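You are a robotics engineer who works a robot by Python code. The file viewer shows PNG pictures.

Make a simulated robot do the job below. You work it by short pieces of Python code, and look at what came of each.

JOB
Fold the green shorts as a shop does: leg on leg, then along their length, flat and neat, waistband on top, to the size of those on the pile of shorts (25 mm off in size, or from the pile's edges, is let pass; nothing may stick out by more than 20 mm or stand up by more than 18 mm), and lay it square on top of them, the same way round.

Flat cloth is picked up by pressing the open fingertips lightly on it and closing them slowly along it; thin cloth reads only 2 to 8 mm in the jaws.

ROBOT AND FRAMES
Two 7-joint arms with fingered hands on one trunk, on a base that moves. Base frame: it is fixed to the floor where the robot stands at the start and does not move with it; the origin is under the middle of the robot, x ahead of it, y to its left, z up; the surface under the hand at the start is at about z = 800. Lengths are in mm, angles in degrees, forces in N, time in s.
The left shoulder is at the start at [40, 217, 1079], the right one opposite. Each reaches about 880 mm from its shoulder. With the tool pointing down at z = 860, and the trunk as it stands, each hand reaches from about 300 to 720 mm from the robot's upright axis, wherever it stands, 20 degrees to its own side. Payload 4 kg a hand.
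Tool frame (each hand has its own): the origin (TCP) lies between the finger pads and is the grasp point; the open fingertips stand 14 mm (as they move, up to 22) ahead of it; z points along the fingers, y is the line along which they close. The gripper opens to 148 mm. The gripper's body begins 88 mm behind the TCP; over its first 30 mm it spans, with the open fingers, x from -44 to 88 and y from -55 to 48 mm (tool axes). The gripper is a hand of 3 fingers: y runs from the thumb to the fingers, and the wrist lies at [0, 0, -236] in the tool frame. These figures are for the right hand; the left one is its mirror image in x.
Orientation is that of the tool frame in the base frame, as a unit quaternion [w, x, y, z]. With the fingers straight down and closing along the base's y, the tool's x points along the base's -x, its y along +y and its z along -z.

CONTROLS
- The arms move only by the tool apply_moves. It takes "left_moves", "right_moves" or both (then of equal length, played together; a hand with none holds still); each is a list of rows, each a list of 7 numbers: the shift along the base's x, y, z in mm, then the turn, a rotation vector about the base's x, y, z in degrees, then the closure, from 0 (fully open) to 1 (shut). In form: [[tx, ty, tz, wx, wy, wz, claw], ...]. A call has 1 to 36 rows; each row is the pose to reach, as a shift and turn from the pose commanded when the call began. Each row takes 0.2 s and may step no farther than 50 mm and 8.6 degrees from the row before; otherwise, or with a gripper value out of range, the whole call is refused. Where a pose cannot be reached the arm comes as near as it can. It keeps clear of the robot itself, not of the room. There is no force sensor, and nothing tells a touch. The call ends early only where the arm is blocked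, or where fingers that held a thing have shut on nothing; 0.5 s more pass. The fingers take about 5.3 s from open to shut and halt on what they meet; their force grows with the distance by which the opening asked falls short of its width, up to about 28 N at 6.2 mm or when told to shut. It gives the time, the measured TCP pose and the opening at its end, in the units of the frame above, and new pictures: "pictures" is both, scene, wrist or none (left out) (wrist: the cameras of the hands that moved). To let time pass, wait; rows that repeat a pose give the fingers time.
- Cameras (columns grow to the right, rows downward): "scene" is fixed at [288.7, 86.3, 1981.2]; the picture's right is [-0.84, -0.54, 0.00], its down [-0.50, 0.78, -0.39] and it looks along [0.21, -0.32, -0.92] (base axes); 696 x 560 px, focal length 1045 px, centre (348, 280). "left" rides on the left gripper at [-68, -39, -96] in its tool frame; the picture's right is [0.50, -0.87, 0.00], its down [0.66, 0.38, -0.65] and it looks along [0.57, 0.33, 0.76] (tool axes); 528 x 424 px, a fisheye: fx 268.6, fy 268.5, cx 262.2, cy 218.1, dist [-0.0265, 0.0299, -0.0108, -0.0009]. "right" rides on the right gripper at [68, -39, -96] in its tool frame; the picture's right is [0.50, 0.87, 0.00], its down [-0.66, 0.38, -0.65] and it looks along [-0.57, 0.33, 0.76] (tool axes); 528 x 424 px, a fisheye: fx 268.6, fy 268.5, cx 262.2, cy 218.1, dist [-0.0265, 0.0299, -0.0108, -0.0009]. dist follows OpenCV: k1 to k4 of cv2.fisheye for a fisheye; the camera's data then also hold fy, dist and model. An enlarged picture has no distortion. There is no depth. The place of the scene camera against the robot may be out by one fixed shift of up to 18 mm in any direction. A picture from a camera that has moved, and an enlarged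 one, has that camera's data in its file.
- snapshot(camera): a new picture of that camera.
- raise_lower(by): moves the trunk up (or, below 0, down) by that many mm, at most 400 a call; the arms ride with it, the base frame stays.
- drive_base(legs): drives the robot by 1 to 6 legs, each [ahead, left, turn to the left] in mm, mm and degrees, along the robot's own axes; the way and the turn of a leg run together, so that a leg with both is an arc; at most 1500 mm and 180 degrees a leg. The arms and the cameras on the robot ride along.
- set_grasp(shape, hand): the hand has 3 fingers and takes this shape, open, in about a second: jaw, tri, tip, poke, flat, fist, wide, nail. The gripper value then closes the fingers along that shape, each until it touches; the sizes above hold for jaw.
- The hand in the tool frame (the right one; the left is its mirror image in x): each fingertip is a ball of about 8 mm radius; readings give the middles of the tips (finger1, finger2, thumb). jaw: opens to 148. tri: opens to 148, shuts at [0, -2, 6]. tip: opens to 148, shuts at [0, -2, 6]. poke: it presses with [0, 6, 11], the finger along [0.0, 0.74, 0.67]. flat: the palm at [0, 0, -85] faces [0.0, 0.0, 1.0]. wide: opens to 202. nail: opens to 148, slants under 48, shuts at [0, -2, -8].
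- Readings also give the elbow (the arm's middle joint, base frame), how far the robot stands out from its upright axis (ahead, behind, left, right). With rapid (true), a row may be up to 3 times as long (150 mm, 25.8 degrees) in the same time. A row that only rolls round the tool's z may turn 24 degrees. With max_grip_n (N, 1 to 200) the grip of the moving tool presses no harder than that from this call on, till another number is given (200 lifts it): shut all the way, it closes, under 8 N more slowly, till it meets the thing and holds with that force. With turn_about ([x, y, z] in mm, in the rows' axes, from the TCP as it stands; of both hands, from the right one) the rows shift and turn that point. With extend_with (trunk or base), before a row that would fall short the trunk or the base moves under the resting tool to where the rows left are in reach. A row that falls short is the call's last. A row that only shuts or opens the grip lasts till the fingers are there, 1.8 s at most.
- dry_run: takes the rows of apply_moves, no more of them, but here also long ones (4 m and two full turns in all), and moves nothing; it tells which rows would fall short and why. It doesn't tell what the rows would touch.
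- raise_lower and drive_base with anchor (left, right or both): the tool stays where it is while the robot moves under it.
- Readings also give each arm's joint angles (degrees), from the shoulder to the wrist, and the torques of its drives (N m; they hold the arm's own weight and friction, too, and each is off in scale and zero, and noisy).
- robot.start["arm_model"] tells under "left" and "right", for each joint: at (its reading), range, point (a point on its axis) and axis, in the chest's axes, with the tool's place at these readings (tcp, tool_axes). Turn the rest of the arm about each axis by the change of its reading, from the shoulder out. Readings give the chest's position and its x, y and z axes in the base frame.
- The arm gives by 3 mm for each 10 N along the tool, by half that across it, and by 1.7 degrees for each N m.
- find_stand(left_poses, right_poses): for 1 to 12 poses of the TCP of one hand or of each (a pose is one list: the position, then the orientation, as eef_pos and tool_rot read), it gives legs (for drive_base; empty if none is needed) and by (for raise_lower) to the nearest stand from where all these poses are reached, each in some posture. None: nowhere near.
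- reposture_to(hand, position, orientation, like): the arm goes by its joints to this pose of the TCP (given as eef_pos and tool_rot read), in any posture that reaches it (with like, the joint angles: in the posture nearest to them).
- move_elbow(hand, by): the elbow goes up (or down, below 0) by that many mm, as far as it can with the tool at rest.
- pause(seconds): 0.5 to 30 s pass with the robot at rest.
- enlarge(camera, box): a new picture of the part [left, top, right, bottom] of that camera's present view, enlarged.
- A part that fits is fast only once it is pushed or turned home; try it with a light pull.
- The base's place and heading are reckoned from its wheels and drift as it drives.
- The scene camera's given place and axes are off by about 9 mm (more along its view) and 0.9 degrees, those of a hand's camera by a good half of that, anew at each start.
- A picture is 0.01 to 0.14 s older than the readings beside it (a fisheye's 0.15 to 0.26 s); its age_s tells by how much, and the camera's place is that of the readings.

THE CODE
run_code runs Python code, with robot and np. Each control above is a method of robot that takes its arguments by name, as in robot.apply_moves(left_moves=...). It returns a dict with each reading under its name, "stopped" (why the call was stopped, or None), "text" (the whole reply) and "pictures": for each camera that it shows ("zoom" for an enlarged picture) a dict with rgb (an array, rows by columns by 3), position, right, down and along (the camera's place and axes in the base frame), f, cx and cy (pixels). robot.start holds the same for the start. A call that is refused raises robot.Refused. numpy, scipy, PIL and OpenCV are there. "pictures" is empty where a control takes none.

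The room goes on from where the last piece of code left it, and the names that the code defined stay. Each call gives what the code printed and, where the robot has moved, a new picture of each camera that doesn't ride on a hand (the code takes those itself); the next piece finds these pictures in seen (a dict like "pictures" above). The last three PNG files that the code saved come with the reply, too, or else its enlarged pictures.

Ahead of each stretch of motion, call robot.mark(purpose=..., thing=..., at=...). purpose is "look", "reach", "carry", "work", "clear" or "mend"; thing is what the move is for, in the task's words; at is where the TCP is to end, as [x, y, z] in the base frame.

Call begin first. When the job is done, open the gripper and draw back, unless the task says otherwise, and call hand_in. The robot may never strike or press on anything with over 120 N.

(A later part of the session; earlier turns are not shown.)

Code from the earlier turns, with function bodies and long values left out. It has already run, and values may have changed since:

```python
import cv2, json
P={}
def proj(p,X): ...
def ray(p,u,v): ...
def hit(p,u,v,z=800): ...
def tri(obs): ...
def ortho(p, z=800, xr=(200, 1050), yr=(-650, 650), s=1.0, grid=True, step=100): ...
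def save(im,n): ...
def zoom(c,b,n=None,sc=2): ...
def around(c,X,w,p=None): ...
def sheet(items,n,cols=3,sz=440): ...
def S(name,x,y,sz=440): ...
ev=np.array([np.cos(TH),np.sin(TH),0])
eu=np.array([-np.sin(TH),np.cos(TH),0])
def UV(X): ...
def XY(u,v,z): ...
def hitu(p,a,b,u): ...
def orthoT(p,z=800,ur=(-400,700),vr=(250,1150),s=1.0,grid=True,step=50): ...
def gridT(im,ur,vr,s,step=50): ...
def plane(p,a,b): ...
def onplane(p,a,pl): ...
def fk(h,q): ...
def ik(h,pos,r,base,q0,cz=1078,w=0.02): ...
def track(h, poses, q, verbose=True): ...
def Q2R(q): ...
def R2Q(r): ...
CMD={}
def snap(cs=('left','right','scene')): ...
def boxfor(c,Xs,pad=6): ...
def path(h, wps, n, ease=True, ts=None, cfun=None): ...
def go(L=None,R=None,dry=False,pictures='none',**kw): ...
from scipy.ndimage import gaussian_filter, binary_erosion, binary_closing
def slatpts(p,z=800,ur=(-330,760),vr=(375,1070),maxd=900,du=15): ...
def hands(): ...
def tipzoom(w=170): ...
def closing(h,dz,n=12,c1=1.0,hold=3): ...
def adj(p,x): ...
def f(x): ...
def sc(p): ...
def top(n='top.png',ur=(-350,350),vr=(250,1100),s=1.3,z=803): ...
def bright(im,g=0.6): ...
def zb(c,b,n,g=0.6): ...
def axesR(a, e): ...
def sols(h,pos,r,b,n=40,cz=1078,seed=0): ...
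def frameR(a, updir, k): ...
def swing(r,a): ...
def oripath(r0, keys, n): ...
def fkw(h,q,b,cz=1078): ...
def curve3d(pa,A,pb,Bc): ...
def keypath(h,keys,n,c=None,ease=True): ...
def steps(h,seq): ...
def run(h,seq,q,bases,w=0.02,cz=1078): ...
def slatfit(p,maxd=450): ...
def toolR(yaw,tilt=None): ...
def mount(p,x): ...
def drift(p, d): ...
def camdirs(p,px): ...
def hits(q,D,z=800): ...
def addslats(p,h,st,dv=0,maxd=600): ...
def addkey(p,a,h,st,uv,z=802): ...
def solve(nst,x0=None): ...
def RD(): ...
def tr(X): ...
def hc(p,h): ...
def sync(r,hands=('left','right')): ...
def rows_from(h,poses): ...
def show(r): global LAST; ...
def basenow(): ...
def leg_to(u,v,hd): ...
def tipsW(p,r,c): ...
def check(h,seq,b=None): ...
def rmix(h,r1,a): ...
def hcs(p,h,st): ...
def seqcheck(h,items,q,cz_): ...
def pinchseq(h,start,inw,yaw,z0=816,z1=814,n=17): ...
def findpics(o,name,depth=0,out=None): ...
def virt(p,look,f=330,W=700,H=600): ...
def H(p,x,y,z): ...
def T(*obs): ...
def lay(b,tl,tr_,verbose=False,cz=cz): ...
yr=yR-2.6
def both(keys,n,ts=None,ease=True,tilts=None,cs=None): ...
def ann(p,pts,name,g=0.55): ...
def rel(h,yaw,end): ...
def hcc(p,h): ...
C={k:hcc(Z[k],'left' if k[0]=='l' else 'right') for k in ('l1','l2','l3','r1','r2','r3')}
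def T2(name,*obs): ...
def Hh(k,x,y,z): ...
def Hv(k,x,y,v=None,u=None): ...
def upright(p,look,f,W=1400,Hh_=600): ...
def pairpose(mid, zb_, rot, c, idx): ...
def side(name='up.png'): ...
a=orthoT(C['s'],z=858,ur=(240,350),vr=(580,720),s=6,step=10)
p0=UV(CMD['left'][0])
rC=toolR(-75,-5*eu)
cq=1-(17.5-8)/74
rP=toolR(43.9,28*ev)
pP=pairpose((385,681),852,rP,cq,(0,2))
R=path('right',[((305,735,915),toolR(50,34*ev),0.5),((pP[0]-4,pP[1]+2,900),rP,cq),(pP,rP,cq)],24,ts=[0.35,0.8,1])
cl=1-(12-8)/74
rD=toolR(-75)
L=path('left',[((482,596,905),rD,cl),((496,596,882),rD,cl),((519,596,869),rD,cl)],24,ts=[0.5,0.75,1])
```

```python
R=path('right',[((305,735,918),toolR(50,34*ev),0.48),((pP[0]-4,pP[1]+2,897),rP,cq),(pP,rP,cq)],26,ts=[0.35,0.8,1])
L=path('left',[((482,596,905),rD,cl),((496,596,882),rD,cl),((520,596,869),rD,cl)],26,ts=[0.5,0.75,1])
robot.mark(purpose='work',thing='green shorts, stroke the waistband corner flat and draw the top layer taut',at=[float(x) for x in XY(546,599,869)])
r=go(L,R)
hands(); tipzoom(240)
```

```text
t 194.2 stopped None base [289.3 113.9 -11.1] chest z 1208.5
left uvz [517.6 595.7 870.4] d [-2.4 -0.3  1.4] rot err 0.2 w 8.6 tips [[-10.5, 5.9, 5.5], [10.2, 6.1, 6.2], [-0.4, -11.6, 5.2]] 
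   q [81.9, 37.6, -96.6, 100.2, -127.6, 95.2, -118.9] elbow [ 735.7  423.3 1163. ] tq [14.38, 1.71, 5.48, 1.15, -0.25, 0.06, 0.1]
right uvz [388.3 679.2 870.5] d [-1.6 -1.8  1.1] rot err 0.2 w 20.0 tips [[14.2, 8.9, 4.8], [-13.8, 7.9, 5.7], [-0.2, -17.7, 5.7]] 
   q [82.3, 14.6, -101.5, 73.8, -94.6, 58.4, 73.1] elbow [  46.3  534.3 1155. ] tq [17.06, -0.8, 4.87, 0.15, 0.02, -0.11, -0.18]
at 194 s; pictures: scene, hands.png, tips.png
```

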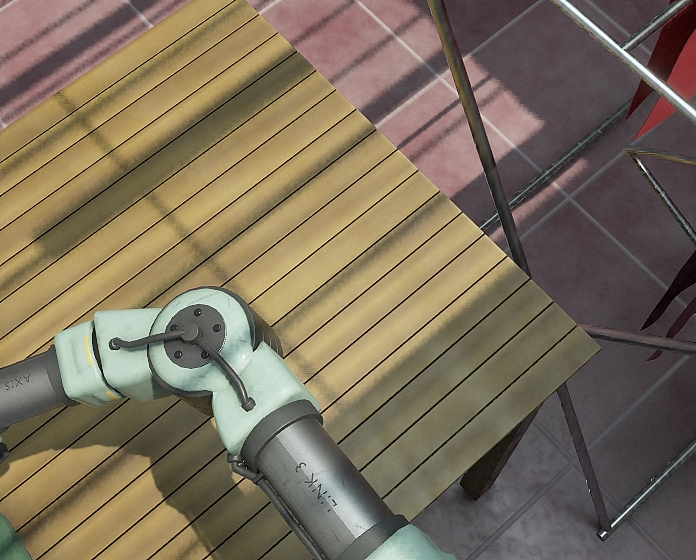

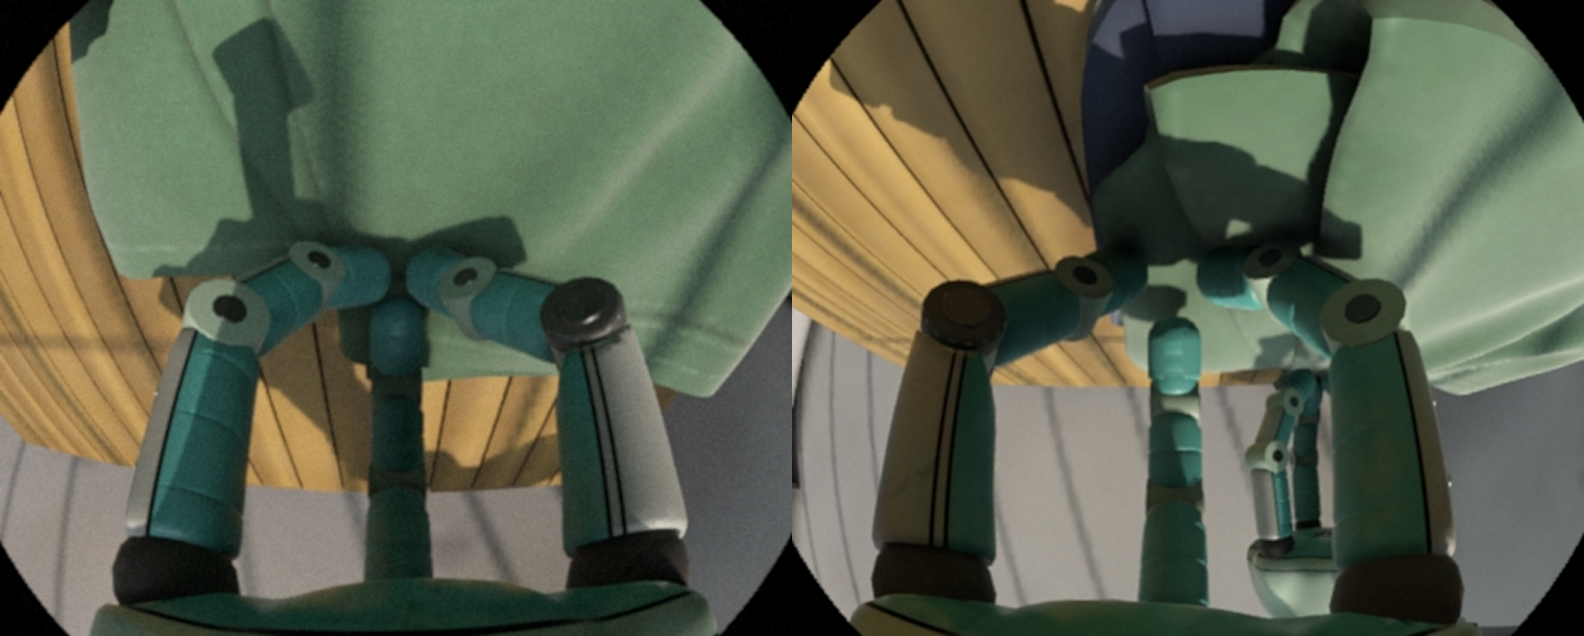

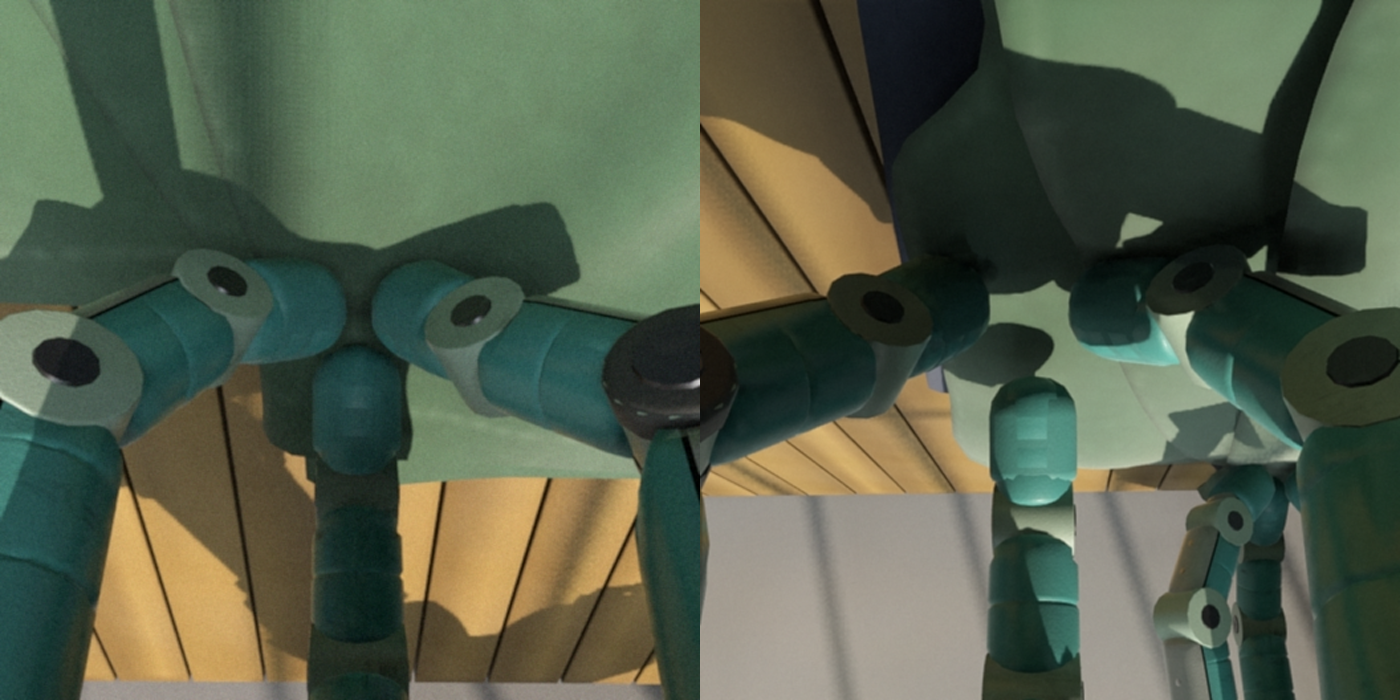

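```python
def loopview():
    C['s']=sc(zoom('scene',[0,480,100,560])); return orthoT(C['s'],z=858,ur=(260,340),vr=(580,690),s=6,step=10)
a=loopview()
R=path('right',[((pP[0],pP[1],pP[2]-1.8),None,None),((pP[0],pP[1],pP[2]-1.8),None,None)],10,ts=[0.2,1],ease=False)
L=path('left',[((521,596,869.4),None,None),((545,598,869.4),toolR(-72),None)],10,ts=[0.2,1],ease=False)
r=go(L,R)
hands()
b=loopview(); save(np.hstack([a,b]),'o2.png')
C['l4']=hcc(P['left'],'left')
save(bright(orthoT(C['l4'],z=858,ur=(440,640),vr=(400,740),s=3,step=20),0.7),'o3.png')
```

```text
t 196.9 stopped None base [289.4 114.  -11.1] chest z 1208.4
left uvz [543.  596.9 869.7] d [-2.  -1.1  0.3] rot err 0.1 w 10.1 tips [[-10.3, 6.7, 5.4], [11.4, 5.4, 4.8], [-0.4, -11.6, 5.2]] 
   q [81.9, 40.3, -96.7, 99.3, -126.9, 94.8, -119.7] elbow [ 749.3  412.9 1164. ] tq [15.49, 3.04, 6.57, 1.02, -0.28, 0.05, 0.03]
right uvz [388.7 679.1 870.5] d [-1.2 -2.   2.9] rot err 0.2 w 19.5 tips [[15.7, 8.6, 6.3], [-13.8, 7.9, 5.7], [-0.2, -17.7, 5.7]] 
   q [82.2, 14.6, -101.4, 73.7, -94.6, 58.4, 73.0] elbow [  46.3  534.3 1154. ] tq [15.42, -0.38, 3.47, 0.26, -0.31, 0.0, -0.13]
at 197 s; pictures: scene, hands.png, o2.png, o3.png
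```

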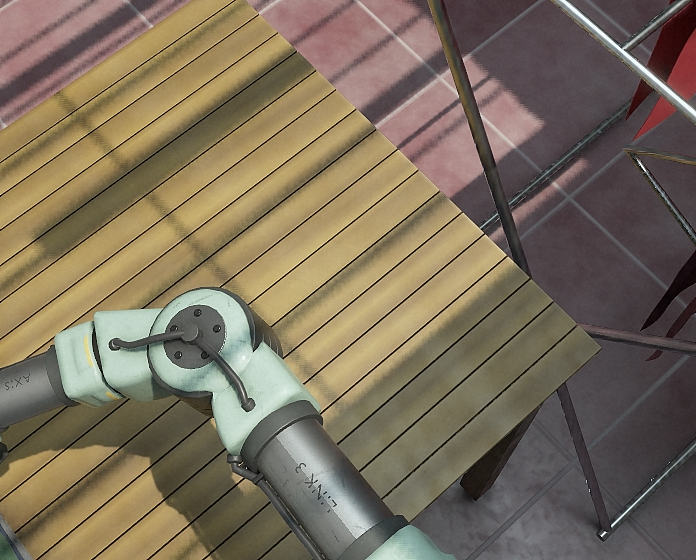

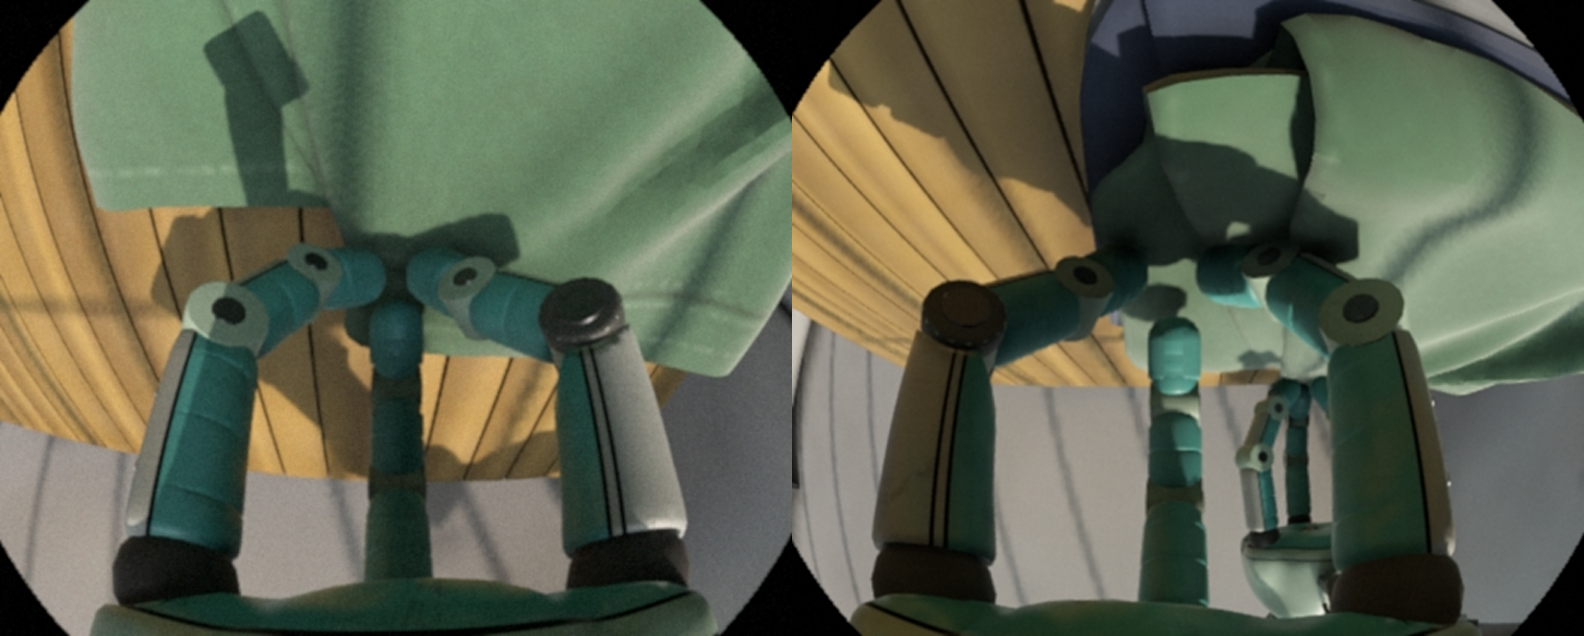

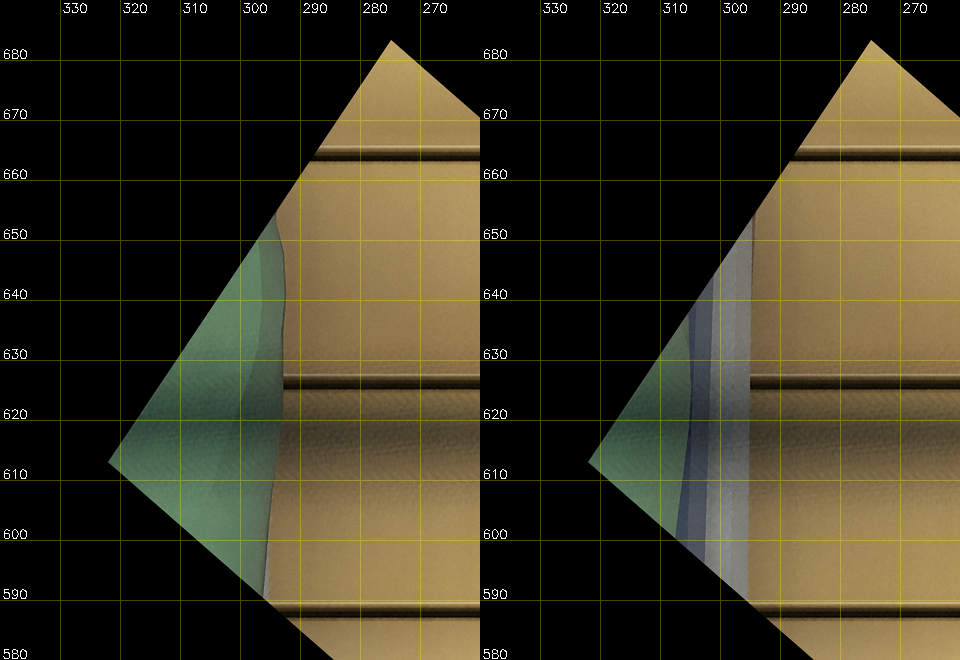

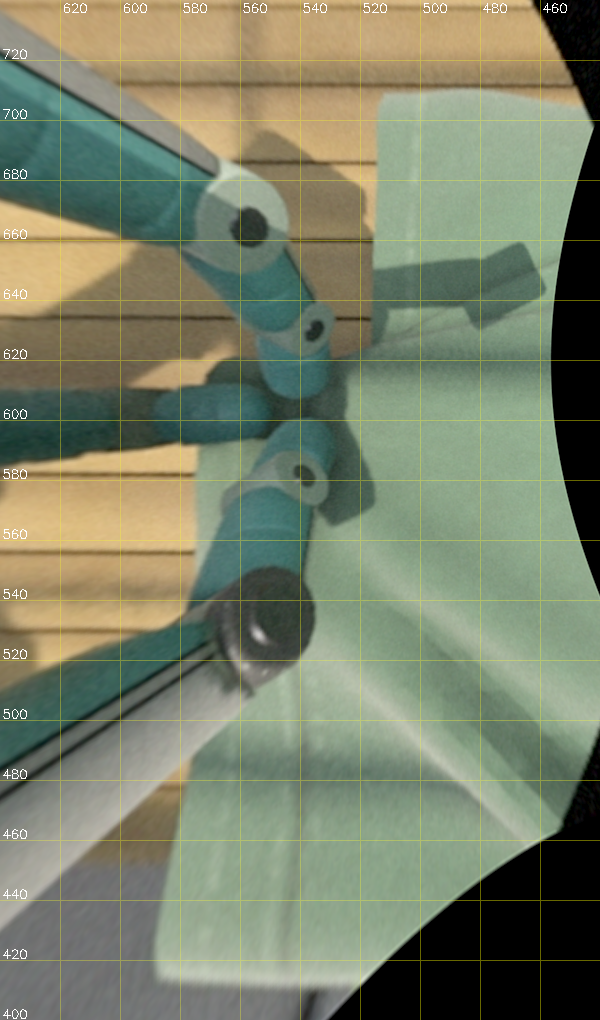

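```python
pl=UV(CMD['left'][0]); pr_=UV(CMD['right'][0])
L=path('left',[((pl[0]+1,pl[1],885),None,None),((520,580,945),toolR(-80),0.8),((385,450,1020),toolR(-108),0.25)],22,ts=[0.18,0.42,1])
R=path('right',[((pr_[0],pr_[1],pr_[2]+1),None,None),((pr_[0]-12,pr_[1]+3,900),None,0.8),((305,735,920),toolR(50,34*ev),0.5),((255,770,885),toolR(yr-18,40*ev),0.25)],22,ts=[0.14,0.35,0.68,1])
check('left',L);check('right',R)
robot.mark(purpose='clear',thing='green shorts on the pile of shorts',at=[float(x) for x in XY(385,450,1020)])
r=go(L,R)
hands()
def zoomat(h,pts,m=12):
    p=hcc(P[h],h); px=proj(p,np.array([XY(*q) for q in pts])); x0,y0=np.maximum(px.min(0)-m,0); x1,y1=np.minimum(px.max(0)+m,[528,424])
    return hcc(zoom(h,[float(x0),float(y0),float(x1),float(y1)]),h)
C['r4']=zoomat('right',[(300,650,830),(540,720,840),(450,690,895),(300,640,895)]); C['r5']=zoomat('right',[(300,410,830),(300,410,895),(300,600,830),(300,600,895)])
save(bright(np.vstack([upright(C['r4'],XY(380,670,860),2000),upright(C['r5'],XY(305,520,860),2000,Hh_=500)]),0.6),'up.png')
C['l4']=hcc(P['left'],'left')
save(bright(orthoT(C['l4'],z=862,ur=(260,640),vr=(380,760),s=3,step=20),0.7),'o3.png')
```

```text
left step [18.8  2.5] err 0.0 margin 15 q [  97.   25.  -89.  129. -116.  108. -118.] elbow [ 664.  465. 1255.] min u [ 664.  465. 1255.]
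right step [19.1  2. ] err 0.0 margin 36 q [ 76.  22. -90.  46. -76.  73.  20.] elbow [  -4.  520. 1128.] min u [ -12.  523. 1152.]
t 202.2 stopped None base [289.4 114.  -11.1] chest z 1206.7
left uvz [ 383.1  449.3 1020.1] d [-1.9 -0.7  0.1] rot err 0.4 w 110.0 tips [[-53.4, 32.1, 6.6], [54.5, 32.5, 6.8], [-0.3, -64.0, 6.2]] 
   q [98.0, 24.0, -87.9, 130.4, -116.6, 108.9, -115.5] elbow [ 660.4  468.  1257. ] tq [13.99, 1.01, 6.6, -0.21, 0.07, -0.14, -0.07]
right uvz [253.2 768.5 884.3] d [-1.8 -1.5 -0.7] rot err 0.2 w 109.2 tips [[55.5, 31.2, 5.7], [-54.8, 31.1, 5.7], [-0.2, -62.4, 6.3]] 
   q [76.9, 24.9, -90.3, 51.9, -76.8, 70.6, 23.3] elbow [ -18.1  518.2 1129. ] tq [19.81, 0.82, 4.5, 0.38, 0.47, 0.13, -0.18]
at 202 s; pictures: scene, hands.png, up.png, o3.png
```

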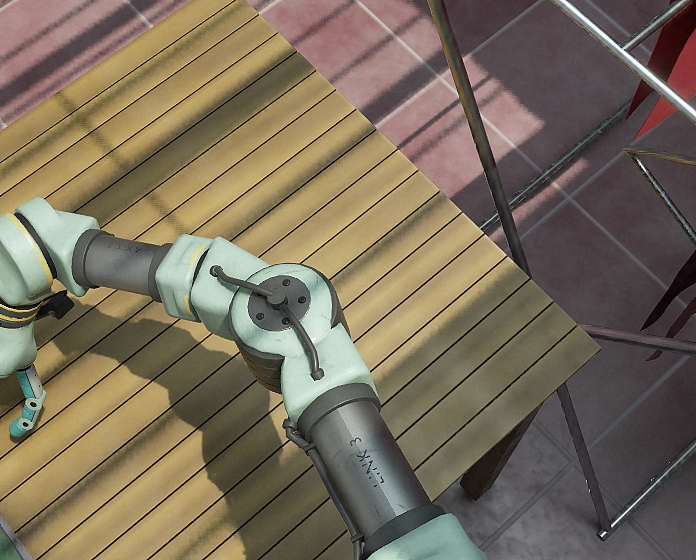

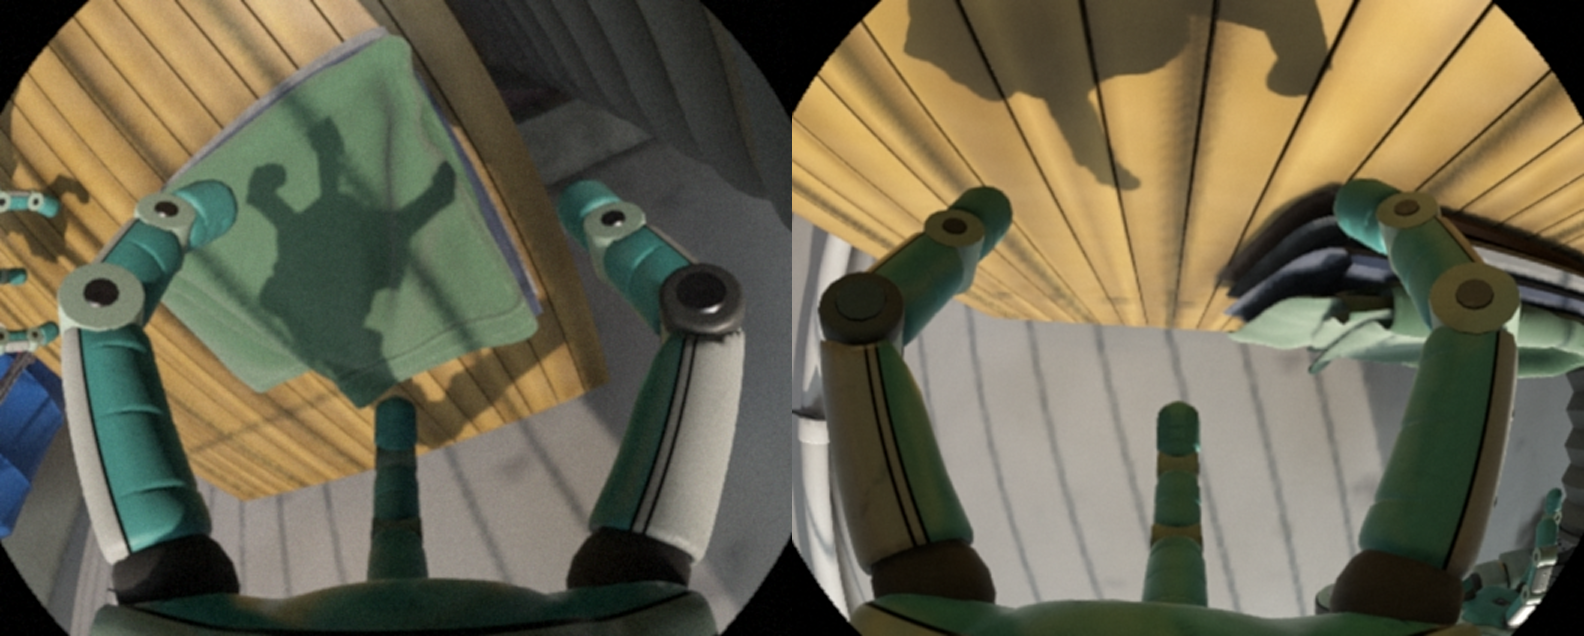

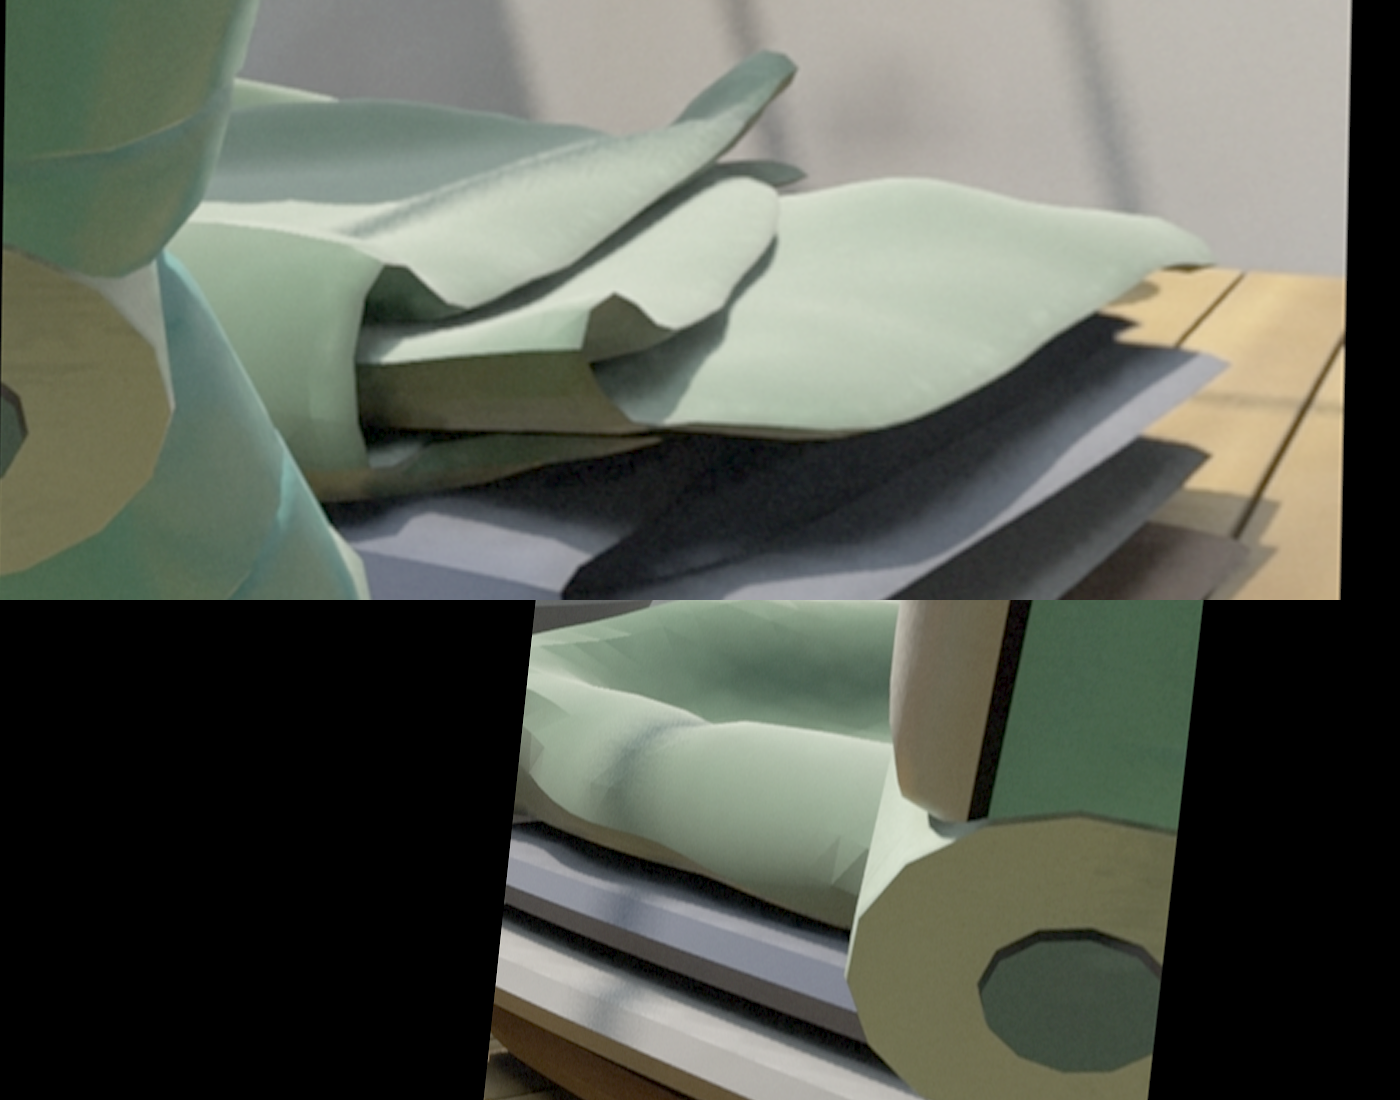

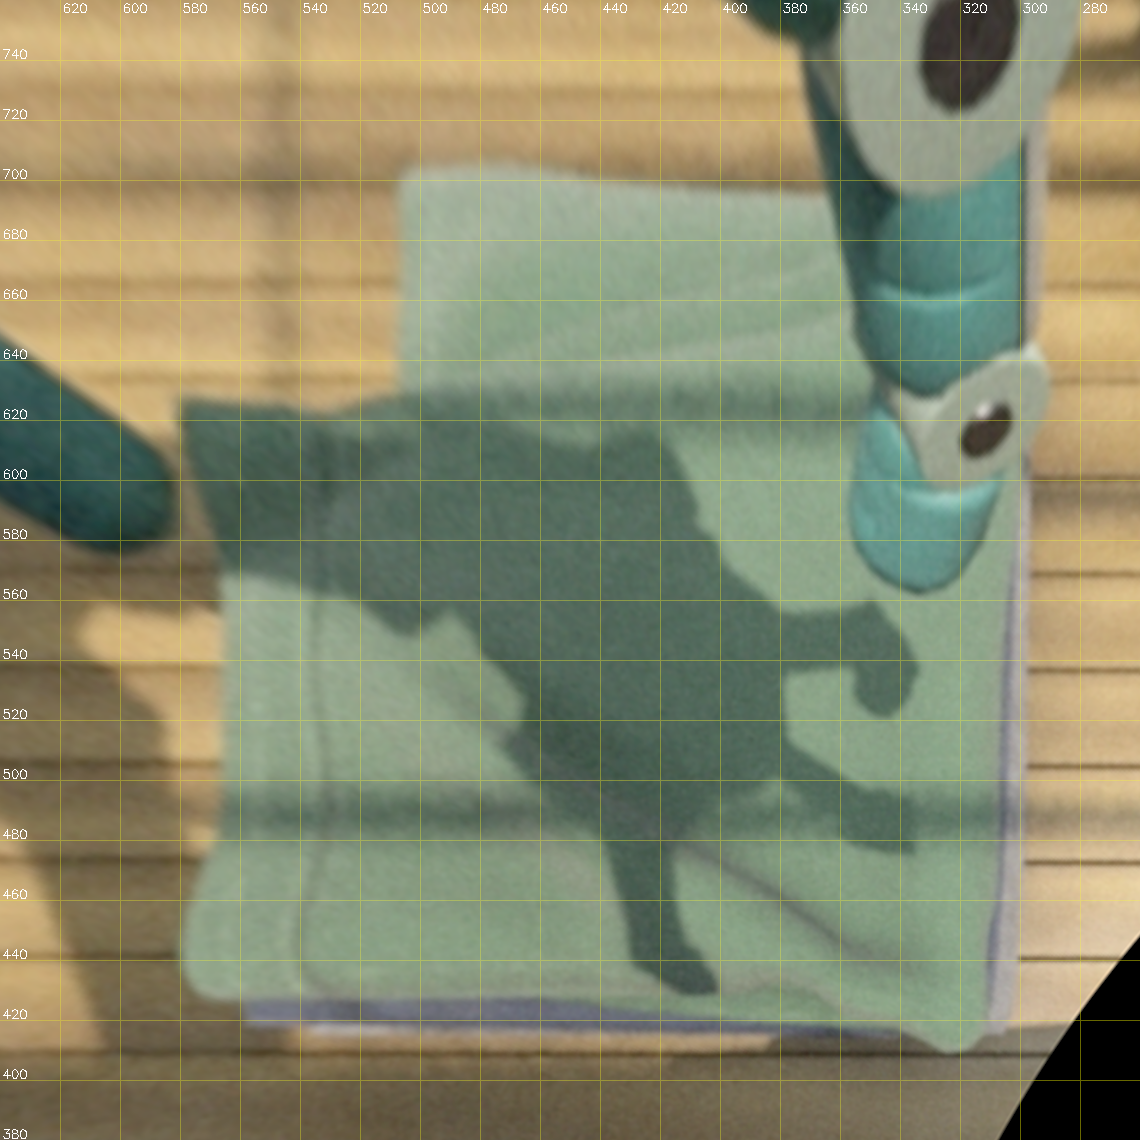

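```python
C['l5']=hcc(zoom('left',[190,10,370,190]),'left'); C['l6']=hcc(zoom('left',[190,130,380,300]),'left')
C['r6']=hcc(zoom('right',[440,170,528,270]),'right')
def sv(k,n,g=0.7): save(cv2.resize(bright(C[k]['rgb'],g),None,fx=2,fy=2,interpolation=cv2.INTER_CUBIC),n)
sv('l5','a.png'); sv('l6','b.png')
def upw(p,look,f,W,Hh_):
    look=np.array(look,float)-p['position']; look/=np.linalg.norm(look); rt=np.cross(look,[0,0,1]); rt/=np.linalg.norm(rt); dn=np.cross(look,rt)
    q=dict(position=p['position'],right=rt,down=dn,along=look,f=f,cx=W/2,cy=Hh_/2)
    q['rgb']=upright(p,p['position']+look,f,W,Hh_); return q
PR=hcc(P['right'],'right'); print(UV(PR['position']))
U=upw(PR,XY(370,560,865),1300,1500,500)
# paste the sharper zooms where they cover
for k in ('r4','r5','r6'):
    im=upright(C[k],XY(370,560,865),1300,1500,500); m=binary_erosion(im.sum(-1)>0,iterations=4); U['rgb'][m]=im[m]
im=np.ascontiguousarray(bright(U['rgb'],0.6))
def px(q): 
    d=XY(*q)-U['position']; return (int(U['cx']+U['f']*(d@U['right'])/(d@U['along'])),int(U['cy']+U['f']*(d@U['down'])/(d@U['along'])))
for u_,v_ in [(322,420),(350,440),(405,472),(460,507),(510,535),(560,432),(560,607),(315,640),(315,560),(315,490)]:
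    for z in (860,870,880,890):
        cv2.circle(im,px((u_,v_,z)),2,(255,0,0) if z!=880 else (255,255,0),-1)
    cv2.putText(im,'%d,%d'%(u_,v_),(px((u_,v_,892))[0]-25,px((u_,v_,893))[1]-(u_%7)*6),0,0.45,(0,0,255),1)
save(im,'up.png')
```

```text
[132.5 775.9 908.6]
at 202 s; pictures: a.png, b.png, up.png
```

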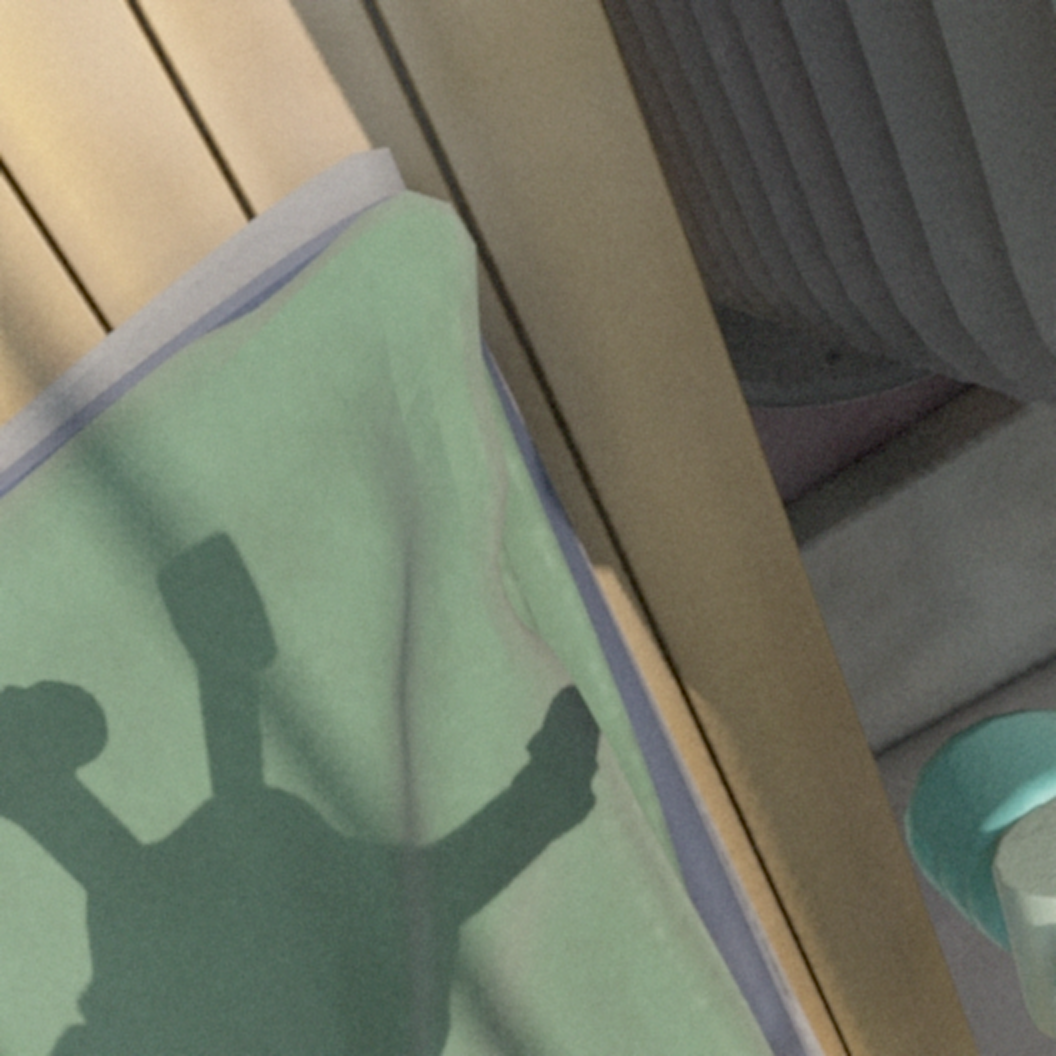

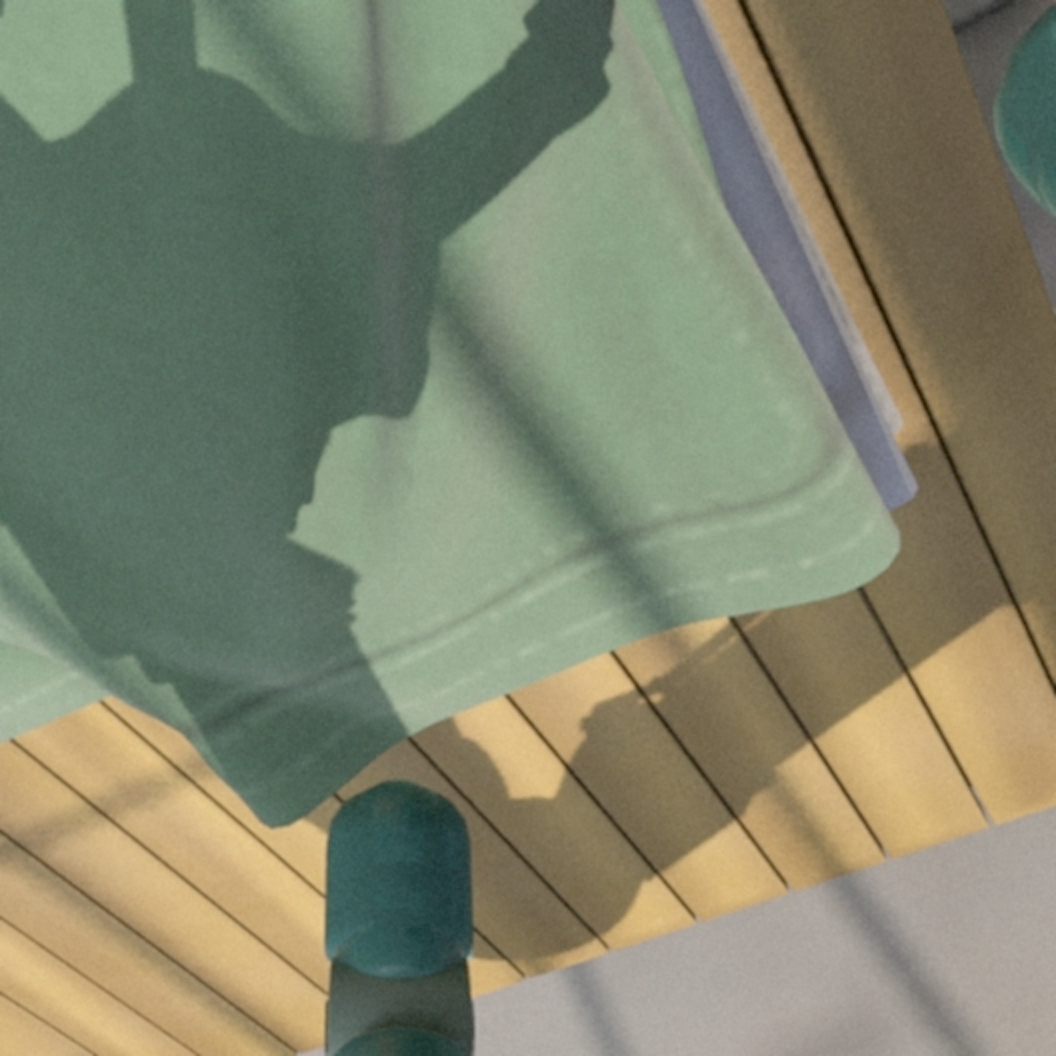

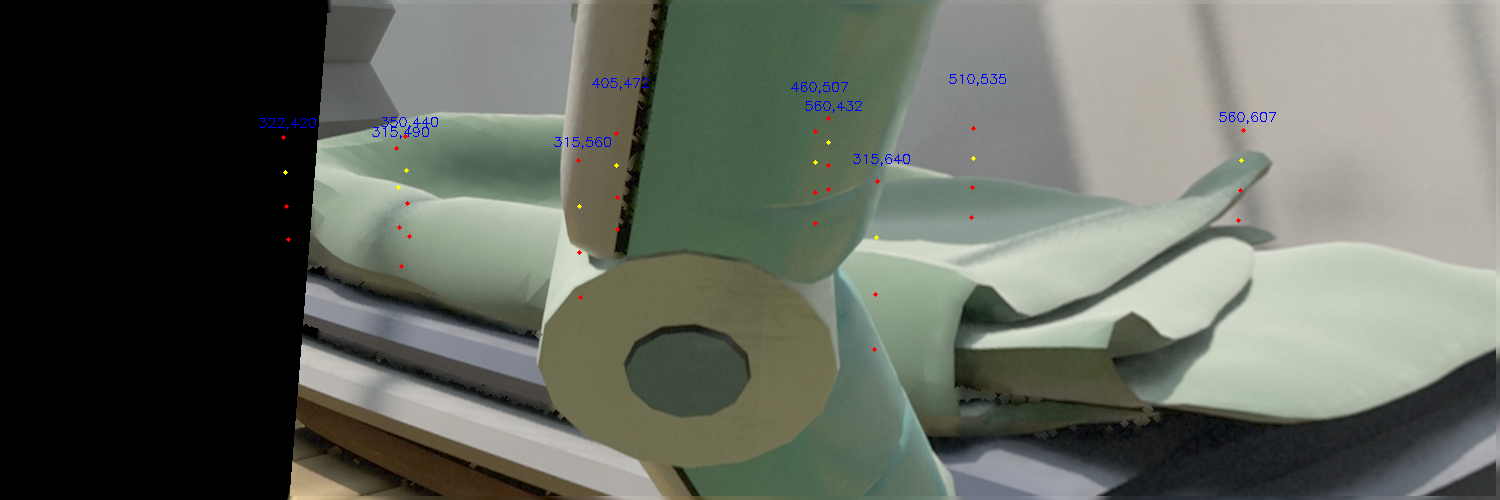

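```python
def cr(r_): return 1-(r_-8)/74
def onepose(pt,zb_,rot,c,i):
    t=tipsW(XY(0,0,0),rot,c)[i]; return (pt[0]-t[0],pt[1]-t[1],zb_+8-t[2])
y0=-49.5
r0_=toolR(y0,7*eu); print(np.round(tipsW(XY(0,0,0),r0_,cr(20)),1))
pS=onepose((394,503),856.8,r0_,cr(20),1)
A=path('left',[((pS[0],pS[1]-4,925),r0_,cr(20)),(pS,r0_,cr(20))],19,ts=[0.72,1])
B=[]
for i in range(1,16):
    a=i/15; rr=20+35*a; rt=toolR(y0,np.degrees(np.arctan(3.8/(1.5*rr)))*eu)
    B.append((XY(*onepose((394,503),856.8,rt,cr(rr),1)),rt,cr(rr)))
L=A+B+[B[-1]]
check('left',L); print(np.round(tipsW(*A[-1]),1),np.round(tipsW(*B[-1]),1))
go(L,None,dry=True)
```

```text
[[ 17.9  -9.5  -4.9]
 [ -1.3  19.1  -8.4]
 [-16.6 -11.8  -4.6]]
left step [10.   6.4] err 0.0 margin 16 q [  75.   28.  -94.  126. -138.  108.  -64.] elbow [ 677.  451. 1121.] min u [ 664.  466. 1251.]
[[413.3 474.4 868.3]
 [394.  503.  864.8]
 [378.7 472.2 868.6]] [[447.  423.9 868.4]
 [394.  503.  864.8]
 [351.9 417.6 868.7]]
every row is in reach
left fingertips at the last pose, as now bent (base frame): [[603.0, 237.0, 864.0], [534.0, 321.0, 868.0], [495.0, 218.0, 868.0]]
at 202 s; pictures: scene
```

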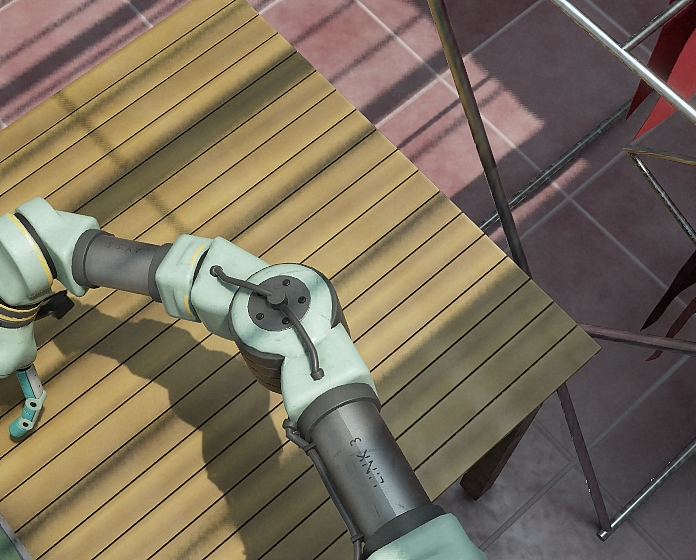

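```python
robot.mark(purpose='work',thing='green shorts, smooth the wrinkle out to the near edge',at=[float(x) for x in B[-1][0]])
r=go(L,None)
hands()
def sideview(marks=(),name='up.png'):
    global U
    PR=hcc(P['right'],'right')
    U=upw(PR,XY(370,560,865),1300,1500,500)
    for b in ([255,160,420,290],[400,160,528,290]):
        z_=hcc(zoom('right',b),'right'); im=upright(z_,XY(370,560,865),1300,1500,500); m=binary_erosion(im.sum(-1)>0,iterations=4); U['rgb'][m]=im[m]
    im=np.ascontiguousarray(bright(U['rgb'],0.6))
    for i,(u_,v_) in enumerate(marks):
        for z in (860,870,880,890):
            cv2.circle(im,px((u_,v_,z)),2,(255,0,0) if z!=880 else (255,255,0),-1)
        cv2.putText(im,'%d,%d'%(u_,v_),(px((u_,v_,892))[0]-25,px((u_,v_,893))[1]-(i%3)*14),0,0.45,(0,0,255),1)
    save(im,name)
MK=[(322,420),(350,435),(385,440),(510,535),(560,432),(560,607),(315,640),(315,560),(315,490)]
sideview(MK)
C['l4']=hcc(P['left'],'left')
save(bright(orthoT(C['l4'],z=862,ur=(280,620),vr=(380,640),s=3,step=20),0.7),'o3.png')
```

```text
t 209.9 stopped None base [289.4 114.  -11.1] chest z 1207.3
left uvz [395.6 448.6 874.3] d [-2.1  0.1  1. ] rot err 0.3 w 95.9 tips [[-49.4, 27.7, 6.7], [48.3, 27.7, 6.3], [-0.2, -56.2, 6.6]] 
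   q [75.9, 26.3, -93.9, 126.8, -138.9, 108.9, -62.7] elbow [ 673.1  454.7 1123. ] tq [13.08, 1.49, 5.77, 3.08, 0.3, 0.03, 0.07]
right uvz [252.9 768.7 884.6] d [-2.1 -1.3 -0.4] rot err 0.2 w 109.2 tips [[55.5, 31.2, 5.7], [-54.8, 31.1, 5.7], [-0.2, -62.4, 6.3]] 
   q [76.8, 24.9, -90.3, 51.8, -76.8, 70.6, 23.3] elbow [ -18.1  518.2 1130. ] tq [19.68, 0.36, 4.67, 0.69, 0.48, 0.1, -0.09]
at 210 s; pictures: scene, hands.png, up.png, o3.png
```

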